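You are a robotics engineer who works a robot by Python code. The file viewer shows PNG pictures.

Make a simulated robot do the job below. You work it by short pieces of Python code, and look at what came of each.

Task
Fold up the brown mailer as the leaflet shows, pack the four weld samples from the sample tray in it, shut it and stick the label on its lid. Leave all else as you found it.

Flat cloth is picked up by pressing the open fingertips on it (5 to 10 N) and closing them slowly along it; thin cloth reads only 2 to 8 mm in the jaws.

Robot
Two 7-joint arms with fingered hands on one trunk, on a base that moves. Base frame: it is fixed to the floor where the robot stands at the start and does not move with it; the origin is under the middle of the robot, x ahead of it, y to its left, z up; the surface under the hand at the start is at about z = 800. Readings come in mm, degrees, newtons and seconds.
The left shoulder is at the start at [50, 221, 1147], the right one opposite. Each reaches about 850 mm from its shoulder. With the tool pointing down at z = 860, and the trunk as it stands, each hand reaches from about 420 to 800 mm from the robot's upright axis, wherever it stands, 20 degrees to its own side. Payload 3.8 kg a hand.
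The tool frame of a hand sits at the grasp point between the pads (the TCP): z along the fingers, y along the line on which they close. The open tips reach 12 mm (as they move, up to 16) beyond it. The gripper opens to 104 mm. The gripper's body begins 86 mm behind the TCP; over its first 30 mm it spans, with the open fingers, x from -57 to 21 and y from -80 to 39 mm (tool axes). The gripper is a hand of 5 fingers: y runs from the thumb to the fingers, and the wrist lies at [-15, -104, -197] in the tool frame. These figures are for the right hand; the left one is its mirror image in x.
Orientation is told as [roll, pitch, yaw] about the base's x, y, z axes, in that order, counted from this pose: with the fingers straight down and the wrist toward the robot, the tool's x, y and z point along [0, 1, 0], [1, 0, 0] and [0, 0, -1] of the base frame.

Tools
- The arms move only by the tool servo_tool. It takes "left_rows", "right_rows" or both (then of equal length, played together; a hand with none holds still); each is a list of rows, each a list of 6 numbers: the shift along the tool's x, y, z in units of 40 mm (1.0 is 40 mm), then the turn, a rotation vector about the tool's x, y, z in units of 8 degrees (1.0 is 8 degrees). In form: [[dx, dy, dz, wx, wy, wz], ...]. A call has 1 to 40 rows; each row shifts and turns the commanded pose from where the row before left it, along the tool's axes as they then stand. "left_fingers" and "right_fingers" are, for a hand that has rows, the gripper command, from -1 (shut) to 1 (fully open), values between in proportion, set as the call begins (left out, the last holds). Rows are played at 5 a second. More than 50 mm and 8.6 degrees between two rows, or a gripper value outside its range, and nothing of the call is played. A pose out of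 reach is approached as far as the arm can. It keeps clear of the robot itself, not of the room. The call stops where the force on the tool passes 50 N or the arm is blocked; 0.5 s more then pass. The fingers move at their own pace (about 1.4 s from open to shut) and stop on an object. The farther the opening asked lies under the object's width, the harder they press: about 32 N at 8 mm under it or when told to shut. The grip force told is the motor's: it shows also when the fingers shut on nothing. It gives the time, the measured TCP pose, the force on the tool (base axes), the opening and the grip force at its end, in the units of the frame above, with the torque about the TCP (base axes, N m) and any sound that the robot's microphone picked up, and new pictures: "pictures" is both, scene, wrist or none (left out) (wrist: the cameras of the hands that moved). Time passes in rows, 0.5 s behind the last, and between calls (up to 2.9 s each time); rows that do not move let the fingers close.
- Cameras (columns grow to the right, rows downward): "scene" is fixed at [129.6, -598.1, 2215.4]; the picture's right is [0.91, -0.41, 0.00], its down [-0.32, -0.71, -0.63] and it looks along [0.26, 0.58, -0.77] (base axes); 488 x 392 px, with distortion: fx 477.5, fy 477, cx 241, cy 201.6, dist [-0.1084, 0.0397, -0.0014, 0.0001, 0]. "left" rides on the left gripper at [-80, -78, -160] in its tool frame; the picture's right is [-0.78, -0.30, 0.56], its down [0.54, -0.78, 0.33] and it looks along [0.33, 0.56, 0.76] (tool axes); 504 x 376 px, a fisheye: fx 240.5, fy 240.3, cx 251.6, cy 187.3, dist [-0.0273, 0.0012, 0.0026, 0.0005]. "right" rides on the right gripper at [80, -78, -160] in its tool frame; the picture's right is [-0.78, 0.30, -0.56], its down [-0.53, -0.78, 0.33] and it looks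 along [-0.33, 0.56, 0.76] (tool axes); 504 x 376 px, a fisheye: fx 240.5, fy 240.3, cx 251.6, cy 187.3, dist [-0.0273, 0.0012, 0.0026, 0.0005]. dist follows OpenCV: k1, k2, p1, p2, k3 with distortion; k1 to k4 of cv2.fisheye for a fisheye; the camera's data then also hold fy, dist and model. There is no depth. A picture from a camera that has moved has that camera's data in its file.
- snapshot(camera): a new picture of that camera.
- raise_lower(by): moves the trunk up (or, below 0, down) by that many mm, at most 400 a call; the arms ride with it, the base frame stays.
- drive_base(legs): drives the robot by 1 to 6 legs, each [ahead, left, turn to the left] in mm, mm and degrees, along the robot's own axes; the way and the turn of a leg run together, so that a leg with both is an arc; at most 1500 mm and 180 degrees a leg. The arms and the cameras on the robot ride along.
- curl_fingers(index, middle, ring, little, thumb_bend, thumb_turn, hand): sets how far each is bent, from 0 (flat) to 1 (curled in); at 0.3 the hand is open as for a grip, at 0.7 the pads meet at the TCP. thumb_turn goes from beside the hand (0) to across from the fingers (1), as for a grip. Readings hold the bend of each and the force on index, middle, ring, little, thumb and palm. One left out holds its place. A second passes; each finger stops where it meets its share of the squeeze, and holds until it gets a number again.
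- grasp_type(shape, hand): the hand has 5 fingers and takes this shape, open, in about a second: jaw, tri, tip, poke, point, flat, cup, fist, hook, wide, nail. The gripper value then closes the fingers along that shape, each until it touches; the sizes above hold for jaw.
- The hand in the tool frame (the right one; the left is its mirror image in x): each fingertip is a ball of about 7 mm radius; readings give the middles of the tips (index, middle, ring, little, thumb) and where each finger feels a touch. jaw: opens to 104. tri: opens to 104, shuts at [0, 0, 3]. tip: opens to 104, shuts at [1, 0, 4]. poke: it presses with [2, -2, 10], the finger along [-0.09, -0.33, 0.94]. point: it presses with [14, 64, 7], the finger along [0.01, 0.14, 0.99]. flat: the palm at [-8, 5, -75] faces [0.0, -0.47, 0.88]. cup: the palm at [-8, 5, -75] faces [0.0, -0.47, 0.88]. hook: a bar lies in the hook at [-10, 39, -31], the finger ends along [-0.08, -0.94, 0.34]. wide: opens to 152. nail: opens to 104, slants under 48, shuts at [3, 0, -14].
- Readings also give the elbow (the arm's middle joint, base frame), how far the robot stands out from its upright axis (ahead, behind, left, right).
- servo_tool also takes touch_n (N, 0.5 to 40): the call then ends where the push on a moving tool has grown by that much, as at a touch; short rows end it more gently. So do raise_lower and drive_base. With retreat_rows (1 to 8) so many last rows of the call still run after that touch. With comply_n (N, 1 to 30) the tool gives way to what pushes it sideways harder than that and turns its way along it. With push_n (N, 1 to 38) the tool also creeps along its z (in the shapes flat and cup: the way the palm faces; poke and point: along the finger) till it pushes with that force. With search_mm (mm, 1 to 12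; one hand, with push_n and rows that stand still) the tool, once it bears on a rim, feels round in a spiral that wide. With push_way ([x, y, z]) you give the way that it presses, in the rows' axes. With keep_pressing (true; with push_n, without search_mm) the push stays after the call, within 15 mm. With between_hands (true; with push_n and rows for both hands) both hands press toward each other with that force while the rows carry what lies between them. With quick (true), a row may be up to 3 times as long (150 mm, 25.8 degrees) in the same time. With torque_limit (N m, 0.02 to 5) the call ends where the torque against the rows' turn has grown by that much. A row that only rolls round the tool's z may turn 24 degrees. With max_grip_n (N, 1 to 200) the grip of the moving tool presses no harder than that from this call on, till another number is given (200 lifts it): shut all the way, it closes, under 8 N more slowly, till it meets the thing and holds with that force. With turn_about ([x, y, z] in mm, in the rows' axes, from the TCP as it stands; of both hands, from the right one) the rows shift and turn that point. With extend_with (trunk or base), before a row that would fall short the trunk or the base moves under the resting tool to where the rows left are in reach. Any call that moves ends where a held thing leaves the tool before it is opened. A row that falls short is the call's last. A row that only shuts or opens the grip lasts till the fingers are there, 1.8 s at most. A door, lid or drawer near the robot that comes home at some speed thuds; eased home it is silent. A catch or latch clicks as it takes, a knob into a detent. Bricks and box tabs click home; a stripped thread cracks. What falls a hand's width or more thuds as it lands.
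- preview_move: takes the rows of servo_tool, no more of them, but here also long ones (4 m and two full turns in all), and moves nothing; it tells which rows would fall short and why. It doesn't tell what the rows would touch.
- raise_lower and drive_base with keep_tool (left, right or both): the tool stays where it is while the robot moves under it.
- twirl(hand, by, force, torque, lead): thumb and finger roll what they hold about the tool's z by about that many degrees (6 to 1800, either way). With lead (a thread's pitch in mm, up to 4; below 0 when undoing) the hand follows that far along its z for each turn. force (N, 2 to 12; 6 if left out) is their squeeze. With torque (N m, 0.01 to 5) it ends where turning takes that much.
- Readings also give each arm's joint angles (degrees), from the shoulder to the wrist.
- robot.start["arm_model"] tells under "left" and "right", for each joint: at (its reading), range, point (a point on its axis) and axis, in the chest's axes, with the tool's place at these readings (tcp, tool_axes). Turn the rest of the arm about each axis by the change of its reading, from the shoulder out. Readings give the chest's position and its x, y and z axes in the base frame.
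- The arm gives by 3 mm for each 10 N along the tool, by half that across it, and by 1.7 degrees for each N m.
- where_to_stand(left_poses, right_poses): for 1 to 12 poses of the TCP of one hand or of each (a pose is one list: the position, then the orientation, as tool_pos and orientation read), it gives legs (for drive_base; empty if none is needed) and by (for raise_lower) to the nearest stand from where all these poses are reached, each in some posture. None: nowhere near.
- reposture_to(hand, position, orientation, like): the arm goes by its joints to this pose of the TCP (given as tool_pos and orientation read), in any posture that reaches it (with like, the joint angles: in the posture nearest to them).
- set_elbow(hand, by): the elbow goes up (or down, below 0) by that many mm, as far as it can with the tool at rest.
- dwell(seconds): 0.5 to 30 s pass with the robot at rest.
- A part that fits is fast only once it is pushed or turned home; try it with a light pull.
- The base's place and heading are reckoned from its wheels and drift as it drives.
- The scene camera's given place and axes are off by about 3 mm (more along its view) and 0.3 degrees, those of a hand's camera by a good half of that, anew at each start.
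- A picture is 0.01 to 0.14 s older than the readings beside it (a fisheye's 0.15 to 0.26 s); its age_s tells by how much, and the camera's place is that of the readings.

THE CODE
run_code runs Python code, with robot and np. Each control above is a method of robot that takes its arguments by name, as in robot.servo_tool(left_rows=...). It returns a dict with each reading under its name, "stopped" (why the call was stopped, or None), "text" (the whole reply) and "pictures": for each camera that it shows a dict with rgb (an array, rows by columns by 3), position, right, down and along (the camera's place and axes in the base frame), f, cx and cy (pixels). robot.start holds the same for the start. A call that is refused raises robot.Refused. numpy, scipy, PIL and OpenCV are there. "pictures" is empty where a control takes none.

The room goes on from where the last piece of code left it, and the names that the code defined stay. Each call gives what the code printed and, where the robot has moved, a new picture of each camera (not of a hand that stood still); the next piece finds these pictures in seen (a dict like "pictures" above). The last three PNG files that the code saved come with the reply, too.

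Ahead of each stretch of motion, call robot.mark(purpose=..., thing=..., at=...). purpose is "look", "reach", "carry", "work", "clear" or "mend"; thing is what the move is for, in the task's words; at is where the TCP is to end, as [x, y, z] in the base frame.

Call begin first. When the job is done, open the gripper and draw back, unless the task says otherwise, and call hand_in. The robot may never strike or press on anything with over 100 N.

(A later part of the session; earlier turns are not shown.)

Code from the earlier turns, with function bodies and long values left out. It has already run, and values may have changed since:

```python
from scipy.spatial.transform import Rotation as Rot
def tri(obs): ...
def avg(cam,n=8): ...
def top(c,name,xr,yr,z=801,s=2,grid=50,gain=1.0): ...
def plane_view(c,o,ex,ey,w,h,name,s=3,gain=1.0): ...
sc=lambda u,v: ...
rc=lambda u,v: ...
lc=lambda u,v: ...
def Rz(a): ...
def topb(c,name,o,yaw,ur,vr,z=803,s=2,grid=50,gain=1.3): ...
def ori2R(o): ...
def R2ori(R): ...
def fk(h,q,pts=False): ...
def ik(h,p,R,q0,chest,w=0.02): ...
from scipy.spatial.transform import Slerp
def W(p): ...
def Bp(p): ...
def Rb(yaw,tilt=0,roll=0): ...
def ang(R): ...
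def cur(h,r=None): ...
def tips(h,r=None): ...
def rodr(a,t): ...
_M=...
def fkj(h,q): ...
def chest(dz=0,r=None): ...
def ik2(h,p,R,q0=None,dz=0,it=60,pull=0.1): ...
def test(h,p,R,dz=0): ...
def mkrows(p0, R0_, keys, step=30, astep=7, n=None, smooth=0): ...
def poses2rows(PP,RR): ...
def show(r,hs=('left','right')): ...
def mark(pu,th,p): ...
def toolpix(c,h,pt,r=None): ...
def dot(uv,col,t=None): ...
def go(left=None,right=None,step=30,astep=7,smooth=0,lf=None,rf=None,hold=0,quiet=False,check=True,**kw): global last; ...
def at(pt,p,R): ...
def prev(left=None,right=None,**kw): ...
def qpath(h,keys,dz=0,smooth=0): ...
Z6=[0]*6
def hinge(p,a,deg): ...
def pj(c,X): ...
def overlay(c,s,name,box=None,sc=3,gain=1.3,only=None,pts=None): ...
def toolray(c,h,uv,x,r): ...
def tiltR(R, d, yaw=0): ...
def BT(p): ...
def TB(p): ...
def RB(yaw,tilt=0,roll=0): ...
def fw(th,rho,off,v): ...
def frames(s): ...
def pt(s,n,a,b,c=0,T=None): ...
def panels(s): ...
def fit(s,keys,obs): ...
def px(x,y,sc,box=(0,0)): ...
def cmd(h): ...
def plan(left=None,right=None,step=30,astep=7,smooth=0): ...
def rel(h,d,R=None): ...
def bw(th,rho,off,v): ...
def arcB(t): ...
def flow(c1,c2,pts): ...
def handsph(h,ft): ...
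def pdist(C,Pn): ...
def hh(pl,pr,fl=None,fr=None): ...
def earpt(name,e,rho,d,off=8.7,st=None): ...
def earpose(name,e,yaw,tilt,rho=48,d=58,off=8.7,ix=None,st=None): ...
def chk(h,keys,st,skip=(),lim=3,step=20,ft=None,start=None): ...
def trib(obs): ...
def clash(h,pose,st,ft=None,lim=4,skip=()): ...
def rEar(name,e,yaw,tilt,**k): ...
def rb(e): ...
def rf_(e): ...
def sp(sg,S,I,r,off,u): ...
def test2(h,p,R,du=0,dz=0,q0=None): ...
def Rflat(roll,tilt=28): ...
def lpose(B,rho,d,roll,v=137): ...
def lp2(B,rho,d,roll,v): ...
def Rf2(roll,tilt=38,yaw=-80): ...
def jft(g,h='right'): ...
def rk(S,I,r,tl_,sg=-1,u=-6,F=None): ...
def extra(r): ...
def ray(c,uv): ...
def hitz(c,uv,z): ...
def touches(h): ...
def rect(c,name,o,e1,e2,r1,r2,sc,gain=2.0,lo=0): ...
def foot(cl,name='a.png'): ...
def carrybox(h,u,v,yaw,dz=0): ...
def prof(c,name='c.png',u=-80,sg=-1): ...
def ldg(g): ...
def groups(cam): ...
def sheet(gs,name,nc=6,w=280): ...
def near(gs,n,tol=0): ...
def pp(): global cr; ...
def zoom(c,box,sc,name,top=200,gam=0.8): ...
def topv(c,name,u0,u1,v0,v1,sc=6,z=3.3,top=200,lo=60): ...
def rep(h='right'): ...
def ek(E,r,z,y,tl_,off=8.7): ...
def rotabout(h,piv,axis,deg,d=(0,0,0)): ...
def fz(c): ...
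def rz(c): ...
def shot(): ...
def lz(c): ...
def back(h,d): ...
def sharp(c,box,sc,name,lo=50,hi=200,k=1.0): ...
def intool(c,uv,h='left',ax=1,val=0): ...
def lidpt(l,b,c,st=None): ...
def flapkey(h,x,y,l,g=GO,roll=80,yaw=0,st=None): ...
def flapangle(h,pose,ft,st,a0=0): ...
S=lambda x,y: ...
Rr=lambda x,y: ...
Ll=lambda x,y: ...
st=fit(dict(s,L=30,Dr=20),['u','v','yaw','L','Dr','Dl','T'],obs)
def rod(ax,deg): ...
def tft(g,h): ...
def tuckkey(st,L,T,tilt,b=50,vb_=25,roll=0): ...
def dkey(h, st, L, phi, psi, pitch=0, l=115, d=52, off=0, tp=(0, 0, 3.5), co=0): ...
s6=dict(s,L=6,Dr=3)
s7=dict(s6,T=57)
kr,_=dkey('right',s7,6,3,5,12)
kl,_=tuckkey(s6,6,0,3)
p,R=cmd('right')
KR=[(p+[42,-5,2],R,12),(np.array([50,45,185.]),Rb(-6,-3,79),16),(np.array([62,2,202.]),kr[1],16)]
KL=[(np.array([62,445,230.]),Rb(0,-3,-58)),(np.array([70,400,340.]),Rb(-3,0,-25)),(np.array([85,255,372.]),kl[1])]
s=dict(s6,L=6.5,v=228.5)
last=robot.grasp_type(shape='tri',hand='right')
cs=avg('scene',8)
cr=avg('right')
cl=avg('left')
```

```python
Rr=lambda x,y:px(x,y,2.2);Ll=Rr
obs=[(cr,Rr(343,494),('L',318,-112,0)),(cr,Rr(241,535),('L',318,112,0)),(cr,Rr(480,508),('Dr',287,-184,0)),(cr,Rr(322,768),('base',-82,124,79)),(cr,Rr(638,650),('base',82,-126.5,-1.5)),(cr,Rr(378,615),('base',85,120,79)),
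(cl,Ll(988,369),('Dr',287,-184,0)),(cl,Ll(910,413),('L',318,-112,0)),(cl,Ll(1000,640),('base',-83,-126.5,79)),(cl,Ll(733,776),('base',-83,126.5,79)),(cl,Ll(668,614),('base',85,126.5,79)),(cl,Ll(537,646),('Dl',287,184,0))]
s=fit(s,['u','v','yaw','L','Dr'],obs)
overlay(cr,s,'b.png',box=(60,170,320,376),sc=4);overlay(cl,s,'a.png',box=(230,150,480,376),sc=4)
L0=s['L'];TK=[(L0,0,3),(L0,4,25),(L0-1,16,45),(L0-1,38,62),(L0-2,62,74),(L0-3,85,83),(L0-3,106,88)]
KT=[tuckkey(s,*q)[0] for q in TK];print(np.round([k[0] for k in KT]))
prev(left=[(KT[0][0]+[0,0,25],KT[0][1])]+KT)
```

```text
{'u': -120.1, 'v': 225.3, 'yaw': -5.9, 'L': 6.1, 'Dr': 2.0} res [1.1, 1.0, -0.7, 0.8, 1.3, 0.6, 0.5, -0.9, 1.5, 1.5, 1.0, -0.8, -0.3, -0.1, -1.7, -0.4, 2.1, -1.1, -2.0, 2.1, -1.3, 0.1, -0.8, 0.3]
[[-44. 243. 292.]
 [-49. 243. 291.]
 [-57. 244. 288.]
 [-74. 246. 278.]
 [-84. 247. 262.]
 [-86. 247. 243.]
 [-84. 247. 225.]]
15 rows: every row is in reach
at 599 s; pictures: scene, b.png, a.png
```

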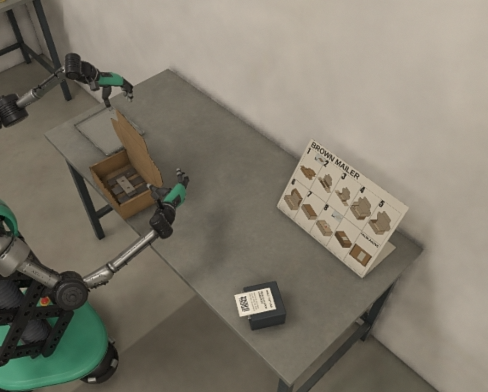

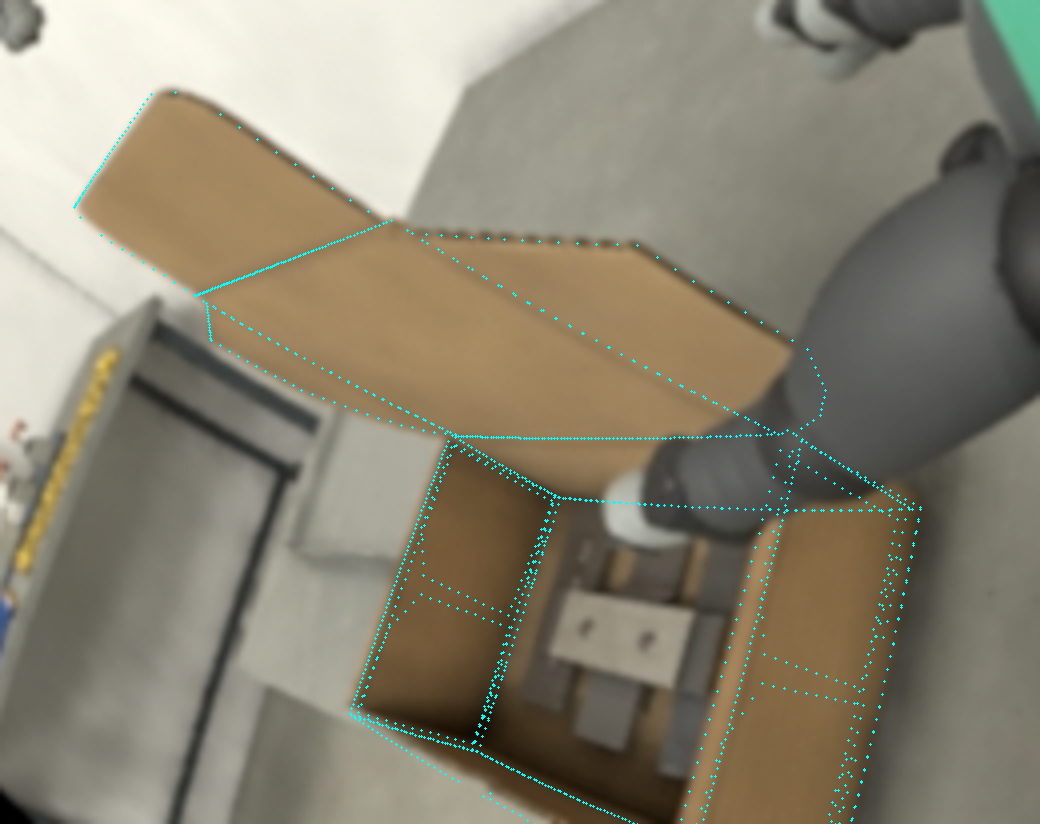

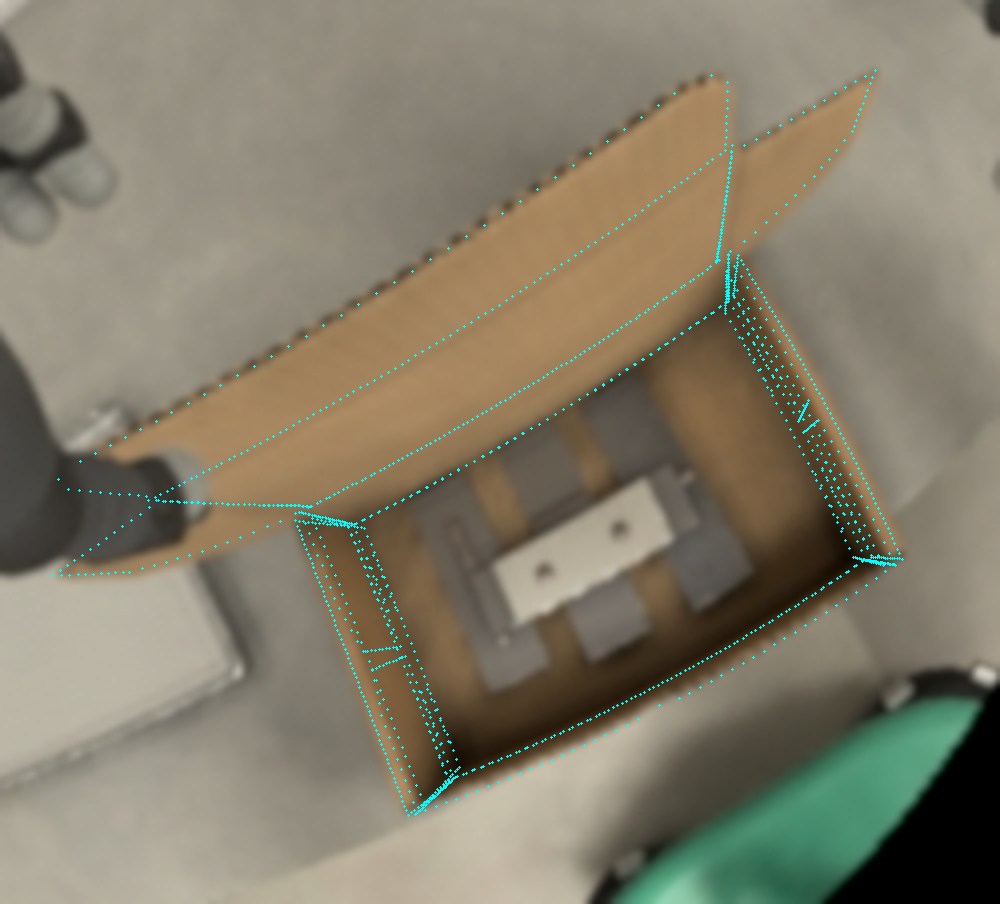

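```python
KT=[tuckkey(s,*q,vb_=15)[0] for q in TK]
mark('reach','mailer tuck flap',KT[0][0])
go(left=[(KT[0][0]+[0,0,35],KT[0][1],20),KT[0]+(14,)],lf=-0.35,quiet=True)
last=robot.servo_tool(left_rows=[Z6]*4,left_fingers=-1,max_grip_n=30);rep('left');print(last['left_touch'])
mark('work','mailer tuck flap',KT[-1][0])
go(left=KT[1:4],astep=6,step=10);rep('left');print(last['left_touch'],last['left_wrist_torque'])
cr=avg('right');st=tuckkey(s,*TK[3])[1];overlay(cr,st,'b.png',box=(0,100,320,376),sc=3.3)
```

```text
[0.71, 0.71, 0.71, 0.71, 0.69, 1.0] [13.2, 9.3, 3.7, 3.2, 28.8, 0.0] gap 0.1 [[71.1, 8.5, 287.6], [71.7, 21.3, 285.8], [72.1, 41.0, 290.4], [71.2, 56.6, 302.5], [67.8, 13.5, 287.8]] F [-0.1 -0.3 -0.3] TCP [ 72.4  13.4 290.5]
[[-4.9, -1.4, 2.8], [7.9, -1.0, 4.7], [27.6, -0.5, 0.1], [43.2, -0.9, -12.0], [0.1, -4.7, 2.5]]
t 606.0 stopped None
left [-75.7 234.5 281.4] [-7.5 61.7  1.4] F [-1.2  1.5  2.7] gap 0.1 ff [12.3, 9.1, 4.7, 9.5, 35.5, 0.0] q [53, 27, -66, 108, -38, -63, 80]
 [0.71, 0.71, 0.71, 0.7, 0.69, 1.0] [12.3, 9.1, 4.7, 9.5, 35.5, 0.0] gap 0.1 [[44.5, 7.5, 281.9], [45.1, 23.7, 280.7], [42.0, 41.8, 283.2], [33.9, 55.0, 292.4], [44.5, 13.7, 275.8]] F [-1.2  1.5  2.7] TCP [ 43.2  13.7 281.4]
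[[-6.2, 1.1, 0.9], [10.0, 0.1, 2.0], [28.1, 0.7, -1.9], [41.4, 4.7, -13.4], [0.0, -4.3, 3.8]] [0.32, 0.37, -0.42]
at 606 s; pictures: scene, left, b.png
```

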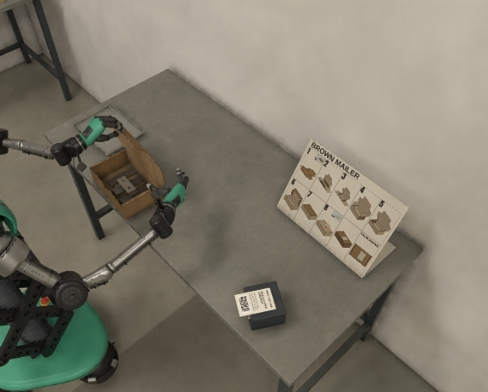

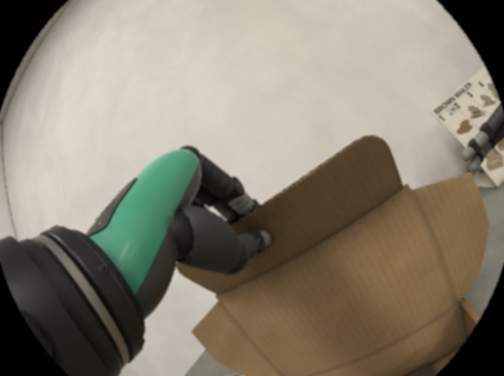

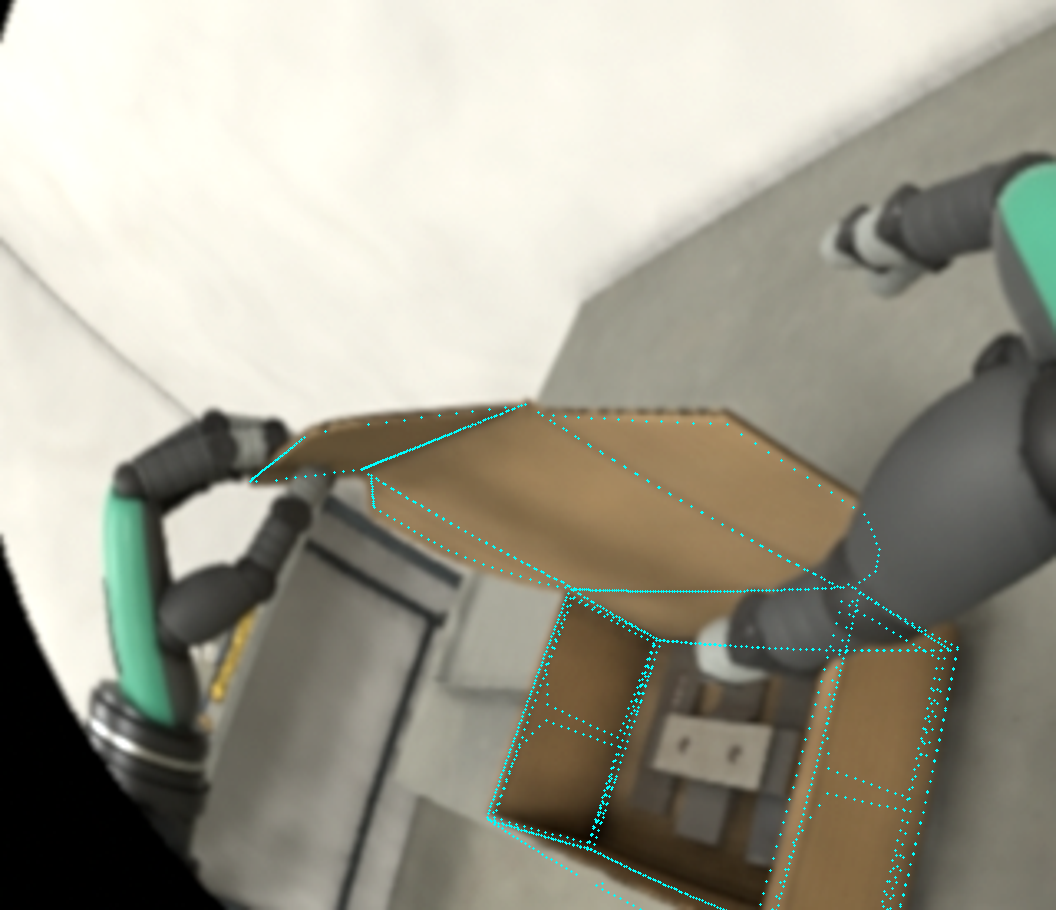

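```python
go(left=KT[4:],astep=5,step=8,hold=5);rep('left');print(last['left_touch'],last['left_wrist_torque'])
cr=avg('right');st=tuckkey(s,*TK[-1])[1];overlay(cr,st,'b.png',box=(0,100,320,376),sc=3.3)
```

```text
t 611.3 stopped None
left [-86.  235.1 229.9] [ 36.3  87.7 -42.9] F [-0.8  0.3  7.6] gap 0.1 ff [13.0, 14.6, 5.7, 2.7, 28.4, 0.1] q [47, 22, -76, 88, -86, -70, 118]
  ! left_mean force: [-1.82, 2.38, 7.99]
  ! right_mean force: [0.33, 0.23, 0.28]
 [0.71, 0.7, 0.71, 0.72, 0.69, 1.0] [13.0, 14.6, 5.7, 2.7, 28.4, 0.1] gap 0.1 [[35.6, 8.8, 229.5], [40.7, 26.0, 229.8], [33.1, 41.7, 229.8], [21.0, 56.2, 226.7], [33.8, 13.2, 226.4]] F [-1.   2.8  8. ] TCP [ 32.9  13.2 229.9]
[[-4.4, -0.4, 2.7], [12.9, 0.5, 7.6], [28.5, 0.7, -0.2], [42.9, -2.4, -12.4], [0.1, -3.5, 1.0]] [0.47, -0.07, 0.09]
at 611 s; pictures: scene, left, b.png
```

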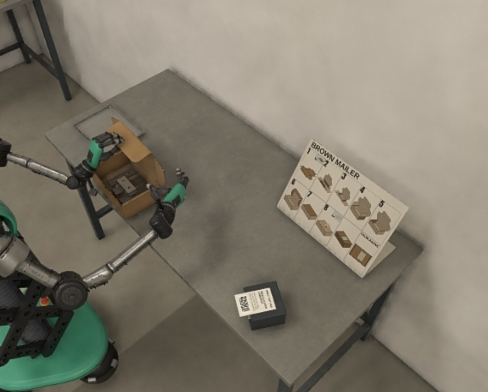

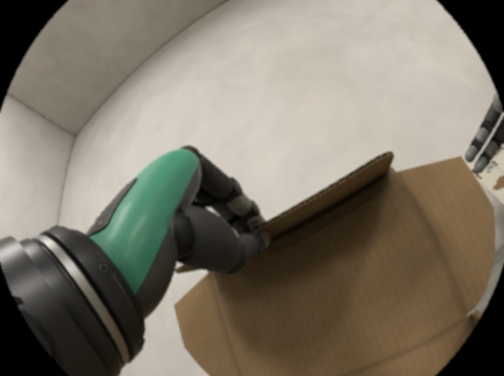

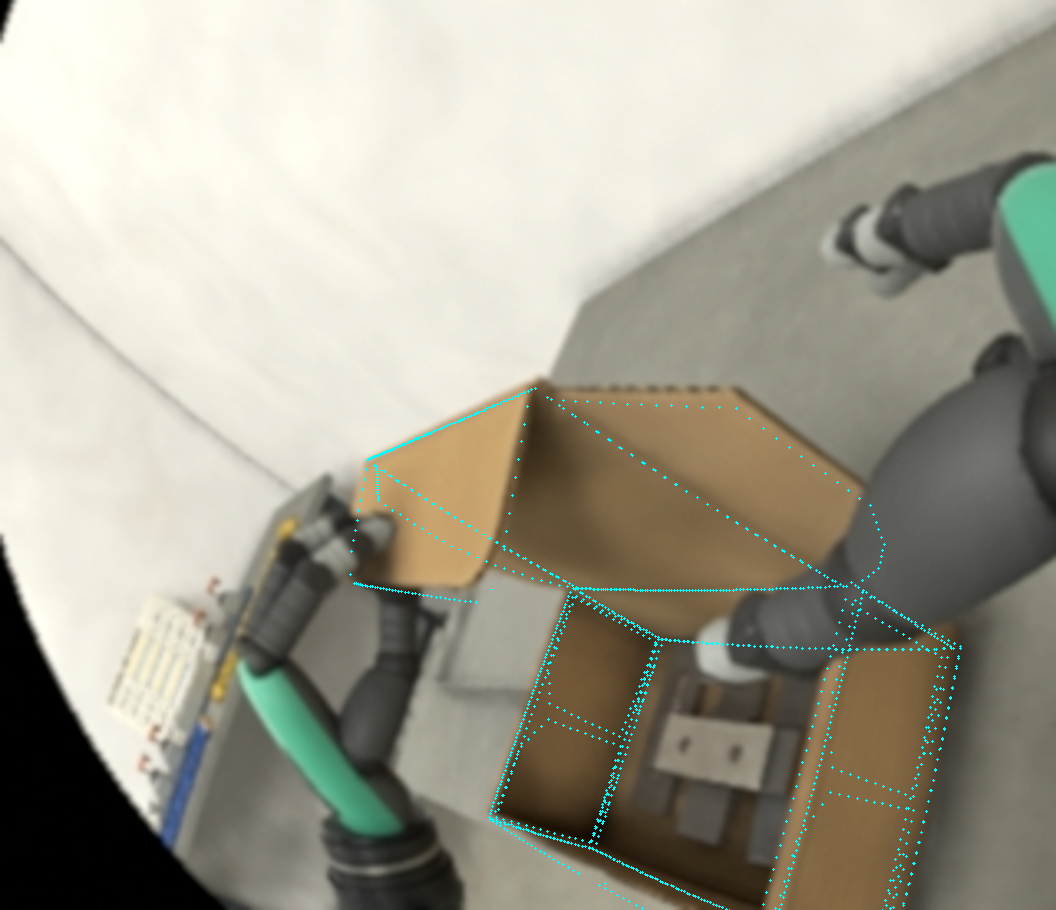

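```python
s7=dict(s,T=57,L=4)
p,R=cmd('left')
kl,_=dkey('left',s7,4,3,5,12);kr,_=dkey('right',s7,4,2,5,12)
pre=lambda k,d:(k[0]-d*k[1][:,2],k[1])
sl=Slerp([0,1],Rot.from_matrix([R,kl[1]]))
KL=[(p+[-12,0,8],R,7),(p+[-50,8,16],R,14),(np.array([-150,330,240.]),sl(.3).as_matrix()),(np.array([-115,435,218.]),sl(.7).as_matrix()),pre(kl,50)]
KR=[pre(kr,40)]
chk('left',KL[1:],s7,lim=10,ft=jft(0.3,'left'),start=KL[1][:2]);prev(left=KL,smooth=2)
mark('clear','mailer tuck flap',KL[1][0])
last=robot.servo_tool(left_rows=[Z6]*1,left_fingers=0.3)
mark('reach','mailer left dust flap',KL[-1][0])
go(left=KL,smooth=2,astep=8);rep('left')
last=robot.grasp_type(shape='tri',hand='left')
cs=avg('scene',8);cr=avg('right');cl=avg('left')
overlay(cs,s7,'c.png',box=(70,70,200,230),sc=6);overlay(cr,s7,'b.png',box=(60,150,320,376),sc=4);overlay(cl,s7,'a.png',box=(184,150,444,376),sc=4)
```

```text
nearest to other hand ('t2', 'tt', 201)
21 rows: every row is in reach
t 622.8 stopped None
left [-21.4 432.  200.1] [ -1.3  -1.4 -79.1] F [-0.3 -0.2  0. ] gap 66.8 ff [0.0, 0.0, 0.0, 0.1, 0.0, 0.0] q [59, 44, -56, 57, -31, 46, 173]
 [0.44, 0.44, 0.44, 0.44, 0.45, 0.99] [0.0, 0.0, 0.0, 0.1, 0.0, 0.0] gap 66.8 [] F [-0.3 -0.2  0. ] TCP [ 76.9 215.7 200.1]
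at 624 s; pictures: scene, left, c.png, b.png, a.png
```

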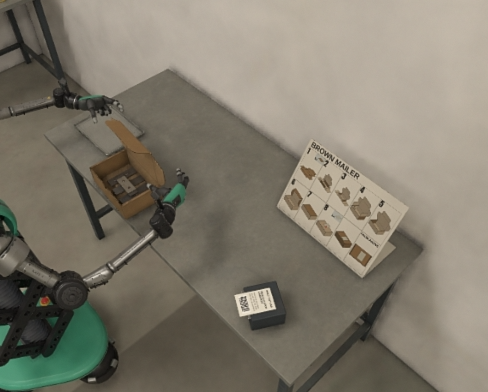

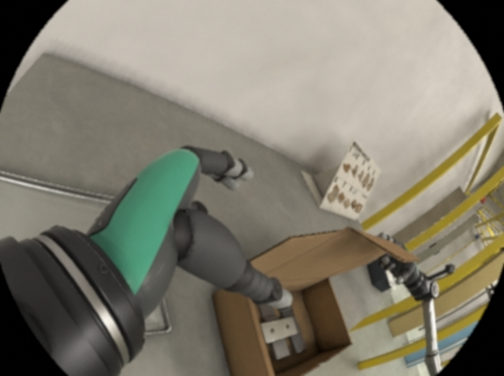

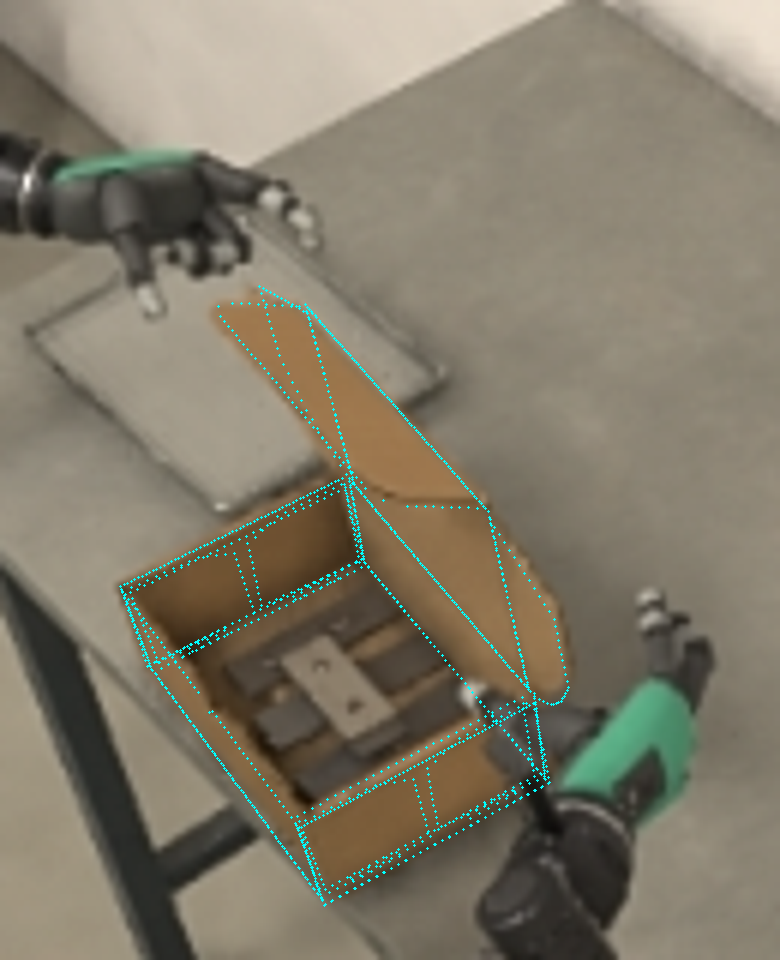

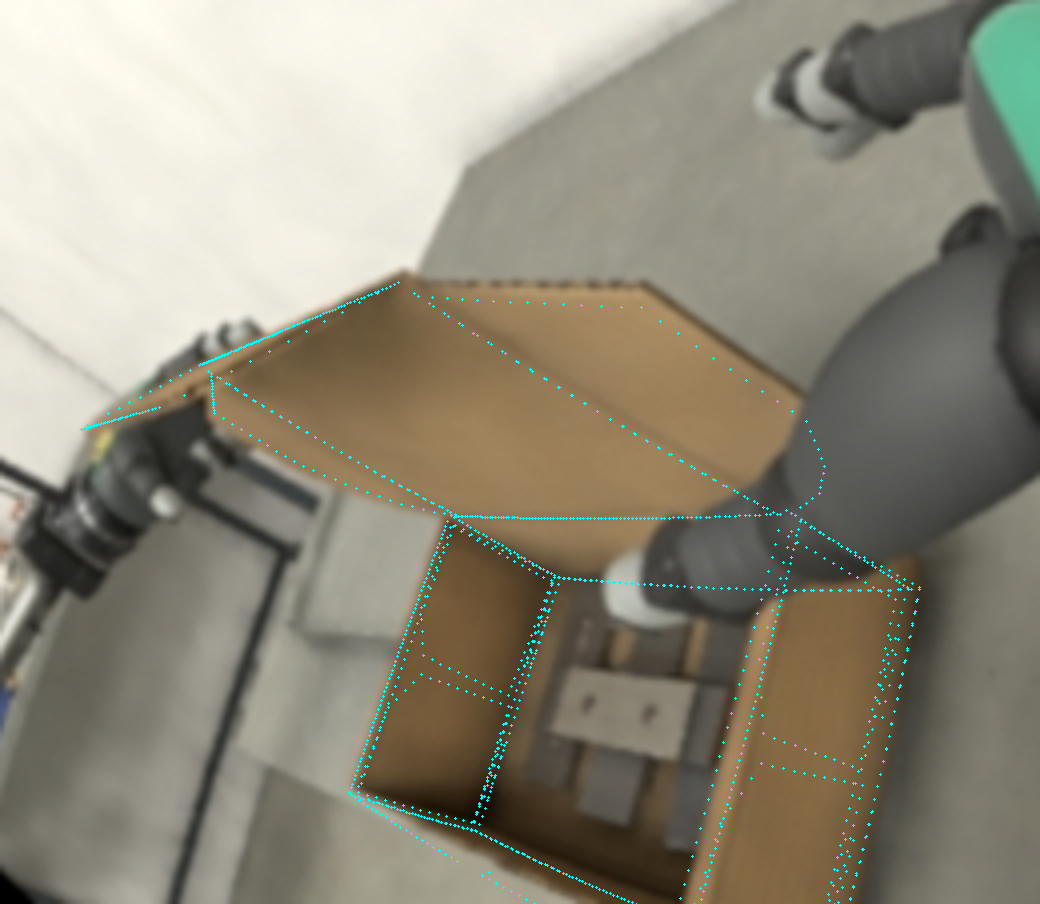

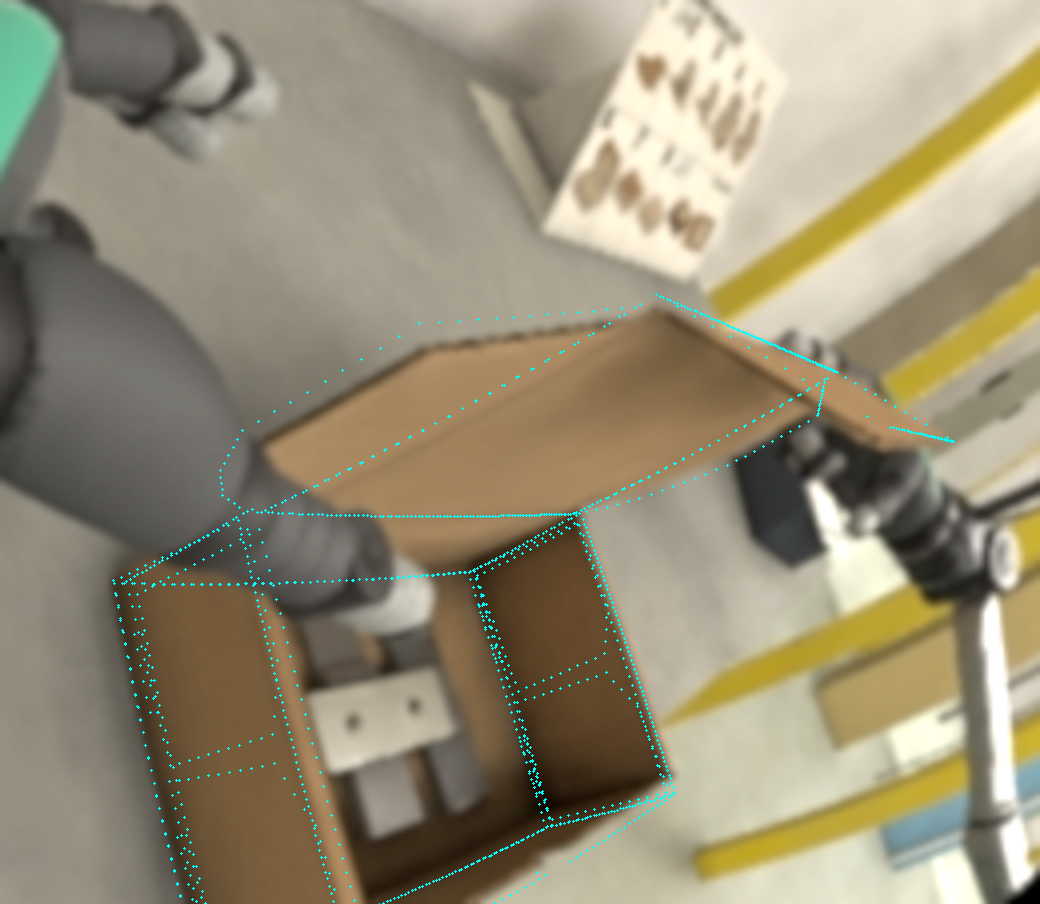

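```python
Rr=lambda x,y:px(x,y,4,(60,150));Ll=lambda x,y:px(x,y,4,(184,150))
obs=[(cr,Rr(405,273),('L',318,-112,0)),(cr,Rr(643,286),('Dr',287,-184,0)),(cr,Rr(352,796),('base',-82,124,79)),(cr,Rr(920,562),('base',82,-126.5,-1.5)),(cr,Rr(445,512),('base',85,120,79)),(cr,Rr(475,828),('base',-79,117,1.6)),
(cl,Ll(660,312),('L',318,112,0)),(cl,Ll(428,350),('Dl',287,184,0)),(cl,Ll(113,575),('base',82,126.5,-1.5)),(cl,Ll(582,516),('base',85,-120,79)),(cl,Ll(672,778),('base',-82,-122,79)),(cl,Ll(550,824),('base',-79,-117,1.6)),(cl,Ll(935,445),('T',388,100,0))]
s=fit(s7,['u','v','yaw','L','Dr','Dl','T'],obs)
L0=s['L']
DK=[(L0,2,5),(L0,6,25),(L0,20,45),(L0,42,58),(L0,65,63),(L0,95,65),(L0+15,95,65),(L0+30,95,65),(48,95,65)]
KD={h:[dkey(h,s,*q,12)[0] for q in DK] for h in ('left','right')}
prev(left=KD['left'],right=KD['right'],step=15)
print(last['left_joint angles'],last['right_joint angles'],_M['left'][5].tolist())
q=np.array(last['left_joint angles'])
for k in KD['left']:
    q,e,ps=ik2('left',k[0],k[1],q0=q,pull=0);print(np.round(q),round(e),np.round(ps[3]))
```

```text
{'u': -117.3, 'v': 222.8, 'yaw': -3.7, 'L': 6.6, 'Dr': 0.5, 'Dl': 0.6, 'T': 49.8} res [-2.4, 3.0, 1.2, 0.3, -0.4, 0.4, 1.5, 2.1, 1.1, 1.4, 1.9, 1.4, 2.4, 2.7, -0.4, 0.1, -1.3, 2.7, -1.8, -3.9, 0.9, -0.1, -0.8, -3.2, -8.1, -3.7]
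21 rows: every row is in reach
[58.8, 43.9, -56.1, 57.1, -30.6, 45.5, 172.9] [24.4, 32.6, -1.4, 83.2, 96.9, -49.2, 18.8] [[-66.0, 170.0], [-23.0, 147.0], [-147.0, 147.0], [2.0, 144.0], [-164.0, 164.0], [-115.0, 115.0], [-172.0, 172.0]]
[ 80.  49. -98.  69.  16.  31. 146.] 0 [-434.  665.  344.]
[ 49.  53. -59.  91.  36.  -3. 111.] 0 [-492.  683.  274.]
[ 17.  23. -17. 105.   4. -30. 105.] 0 [-557.  573.  143.]
[  9.   5. -13. 111. -23. -37. 109.] 0 [-589.  484.  115.]
[  7.   1. -16. 112. -37. -41. 118.] 0 [-600.  463.  112.]
[  8.  -0. -22. 111. -45. -45. 125.] 0 [-598.  453.  113.]
[  2.  -0. -22. 114. -49. -43. 127.] 0 [-630.  454.  110.]
[ -4.  -1. -21. 114. -54. -38. 131.] 0 [-661.  448.  111.]
[ -8.  -3. -20. 113. -59. -34. 134.] 0 [-679.  441.  113.]
at 627 s; pictures: scene
```

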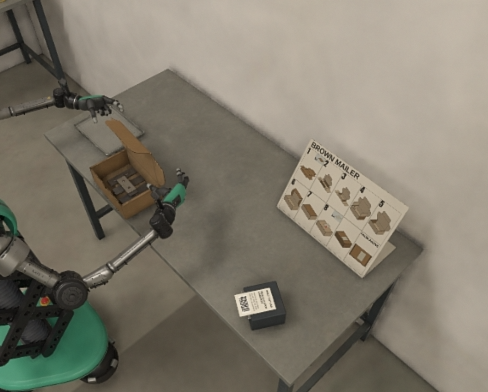

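```python
sR=fit(dict(s7,T=52),['u','v','yaw','L'],obs[:6]);sL=fit(dict(s7,T=52),['u','v','yaw','L'],obs[6:12])
K={}
for h,ss in (('left',sL),('right',sR)):
    k=dkey(h,ss,ss['L'],2,30,12)[0];K[h]=[(k[0]-30*dkey(h,ss,ss['L'],2,10,12)[0][1][:,2],dkey(h,ss,ss['L'],2,28,12)[0][1]),k+(8,)]
    chk(h,K[h],ss,lim=6,ft=tft(0.1,h))
mark('reach','mailer dust flaps',K['left'][-1][0])
go(left=K['left'],right=K['right'],lf=0.1,rf=0.1,astep=4,step=12,hold=1)
cs=avg('scene',8);cr=avg('right');cl=avg('left')
overlay(cr,sR,'b.png',box=(60,100,380,376),sc=3.3);overlay(cl,sL,'a.png',box=(124,100,444,376),sc=3.3)
```

```text
{'u': -114.7, 'v': 225.2, 'yaw': -3.7, 'L': 5.9} res [-1.9, 0.2, 0.0, -1.0, -0.6, -0.9, 0.4, 0.8, 0.9, 0.4, 1.5, 0.2]
{'u': -118.3, 'v': 223.3, 'yaw': -5.4, 'L': 6.4} res [2.0, 0.6, 0.0, -1.4, -0.6, 1.2, -0.7, -2.0, 1.0, 2.2, -0.9, -1.2]
  nearest to other hand ('tt', 'tt', 342)
  nearest to other hand ('tt', 'tt', 343)
t 629.0 stopped None
left [-29.  382.6 193.7] [ 24.4  -0.4 -78.1] F [-0.7 -0.2 -0.2] gap 56.4 ff [0.0, 0.0, 0.0, 0.1, 0.0, 0.0] q [52, 53, -63, 92, -11, -7, 160]
right [-51.8  51.6 195. ] [-33.7  -0.2  78.2] F [-0.  -0.7 -0.1] gap 57.6 ff [0.1, 0.0, 0.1, 0.1, 0.1, 0.1] q [16, 23, -5, 100, 46, -30, 63]
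at 629 s; pictures: scene, right, left, b.png, a.png
```

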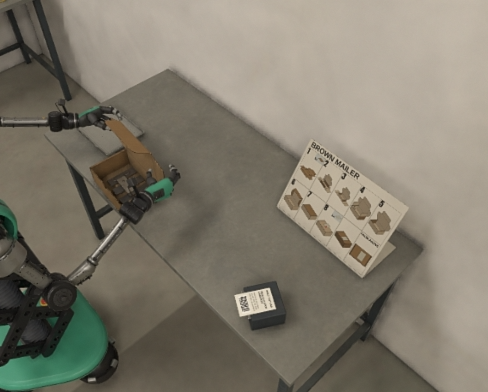

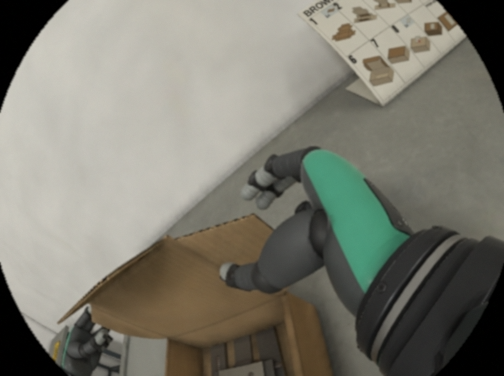

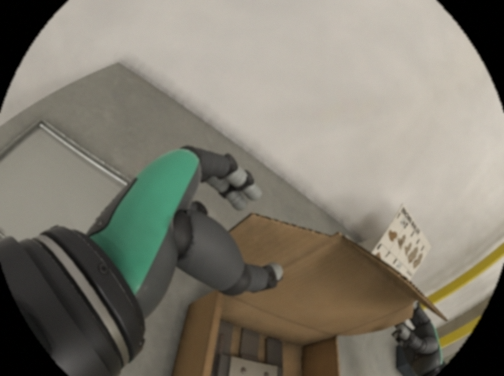

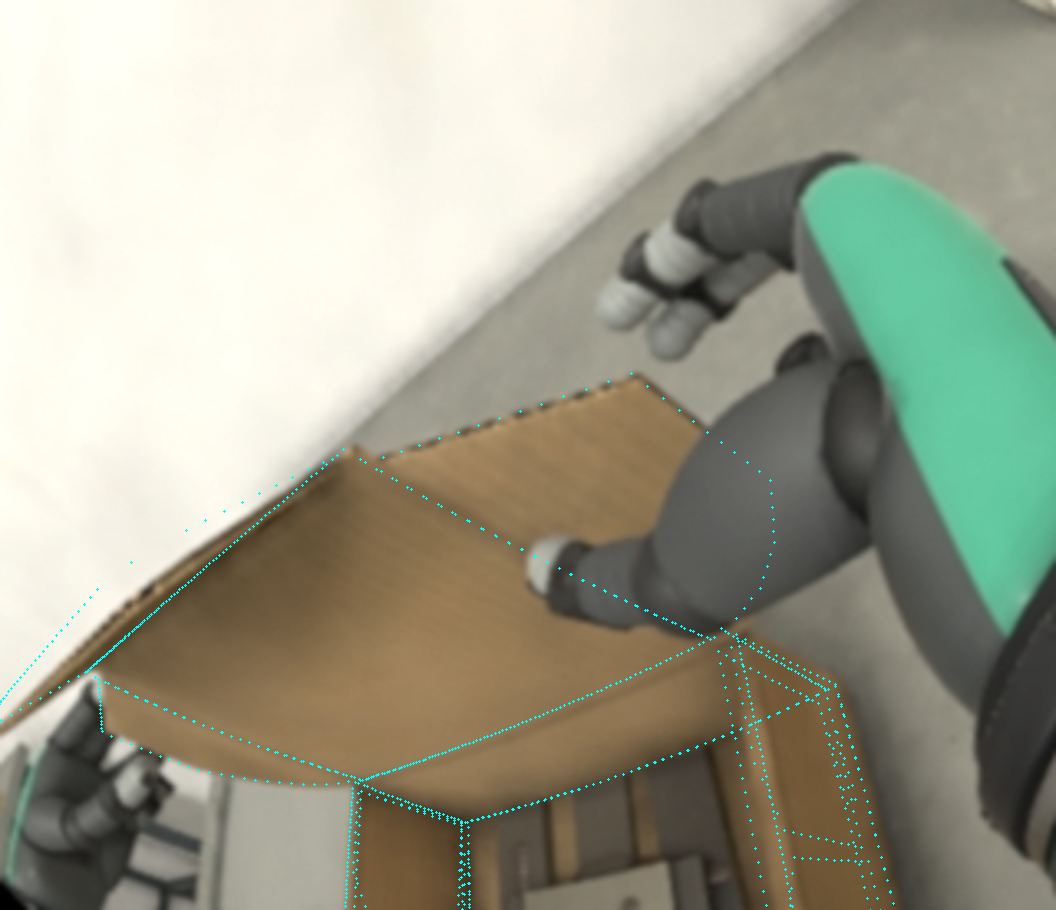

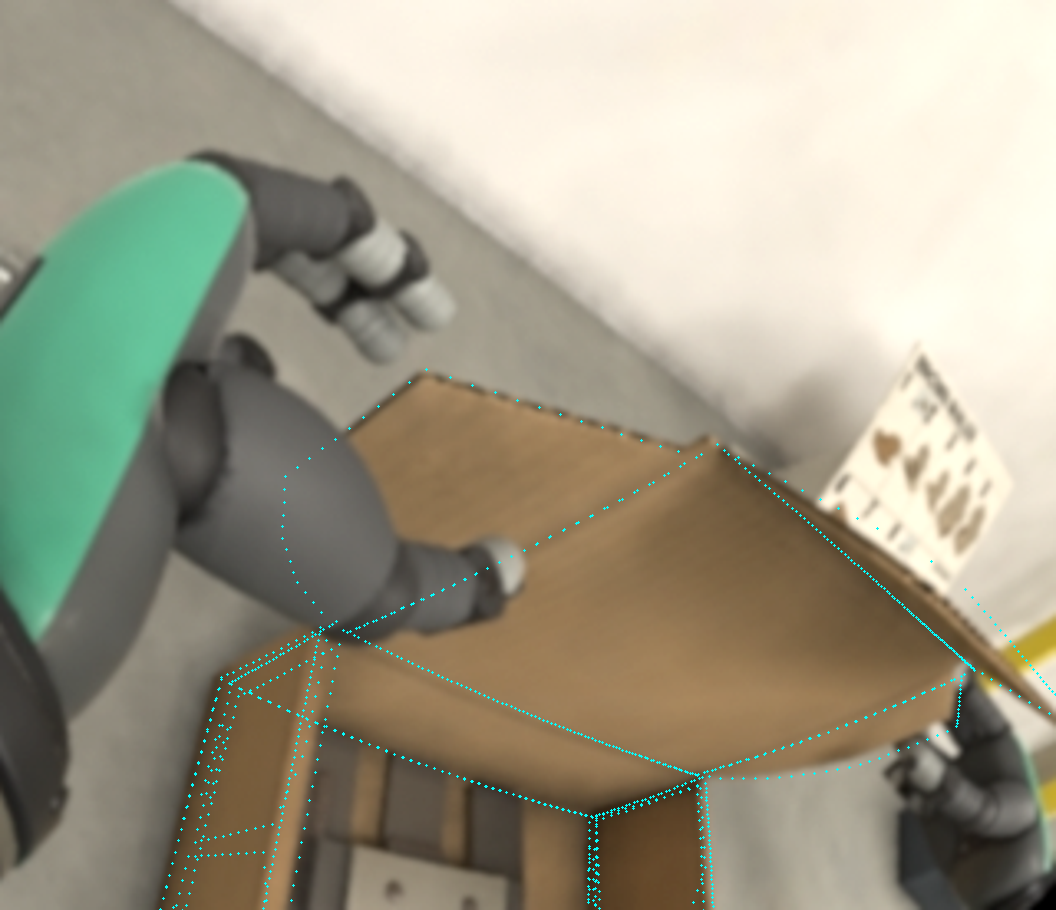

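```python
sL['T']=sR['T']=60
last=robot.servo_tool(left_rows=[Z6]*5,right_rows=[Z6]*5,left_fingers=-1,right_fingers=-1,max_grip_n=26);rep('left');rep('right')
SS={'left':sL,'right':sR}
def dk(h,dL,ph,ps,**kw): return dkey(h,SS[h],SS[h]['L']+dL,ph,ps,12,**kw)[0]
Q=[(0,8,33),(0,22,46),(0,42,57),(0,60,62)]
mark('work','mailer dust flaps',dk('left',0,95,65)[0])
go(left=[dk('left',*q) for q in Q],right=[dk('right',*q) for q in Q],astep=4,step=7);rep('left');rep('right');print(last['left_touch'],last['right_touch'])
cs=avg('scene',8);cr=avg('right');cl=avg('left')
overlay(cr,dict(sR,Dl=60,Dr=60),'b.png',box=(60,100,380,376),sc=3.3);overlay(cl,dict(sL,Dl=60,Dr=60),'a.png',box=(124,100,444,376),sc=3.3)
```

```text
[0.71, 0.7, 1.0, 1.0, 0.69, 1.0] [10.7, 12.8, 0.1, 0.0, 23.2, 0.0] gap 0.0 [[81.2, 161.1, 201.9], [80.6, 163.6, 183.1], [78.3, 159.3, 193.1]] F [ 0.3 -0.7  0.4] TCP [ 79.2 164.1 194.2]
 [0.71, 0.71, 1.0, 1.0, 0.68, 1.0] [11.9, 11.3, 0.1, 0.1, 24.9, 0.0] gap 0.0 [[78.6, -162.1, 202.0], [76.6, -166.4, 185.2], [74.7, -158.8, 194.8]] F [-0.5  0.9  0.7] TCP [  78.5 -166.1  195.2]
t 636.2 stopped None
left [-71.8 364.6 191.1] [ 57.4   0.3 -77.8] F [2.7 2.9 0.1] gap 0.0 ff [11.7, 14.0, 0.0, 0.0, 22.2, 0.1] q [28, 35, -44, 111, -30, -58, 153]
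right [-91.9  79.3 192.9] [-66.7  -0.   78.1] F [-1.  -3.6  0.9] gap 0.0 ff [11.3, 14.6, 0.0, 0.1, 22.9, 0.1] q [9, 14, -22, 115, -40, -52, 134]
 [0.71, 0.71, 1.0, 1.0, 0.69, 1.0] [11.7, 14.0, 0.0, 0.0, 22.2, 0.1] gap 0.0 [[39.9, 142.1, 198.0], [37.7, 144.4, 181.7], [36.0, 140.8, 189.7]] F [2.7 2.9 0.1] TCP [ 36.3 144.4 191.1]
 [0.71, 0.71, 1.0, 1.0, 0.68, 1.0] [11.3, 14.6, 0.0, 0.1, 22.9, 0.1] gap 0.0 [[37.9, -137.7, 200.0], [34.3, -141.4, 182.6], [35.8, -136.7, 191.9]] F [-1.  -3.6  0.9] TCP [  34.6 -141.6  192.9]
[[-7.6, -0.2, 2.7], [8.9, 0.6, 3.2], None, None, [1.0, -3.3, 1.8]] [[7.9, -1.9, 3.2], [-10.1, -0.3, 2.0], None, None, [-0.3, -3.8, 3.4]]
at 636 s; pictures: scene, right, left, b.png, a.png
```

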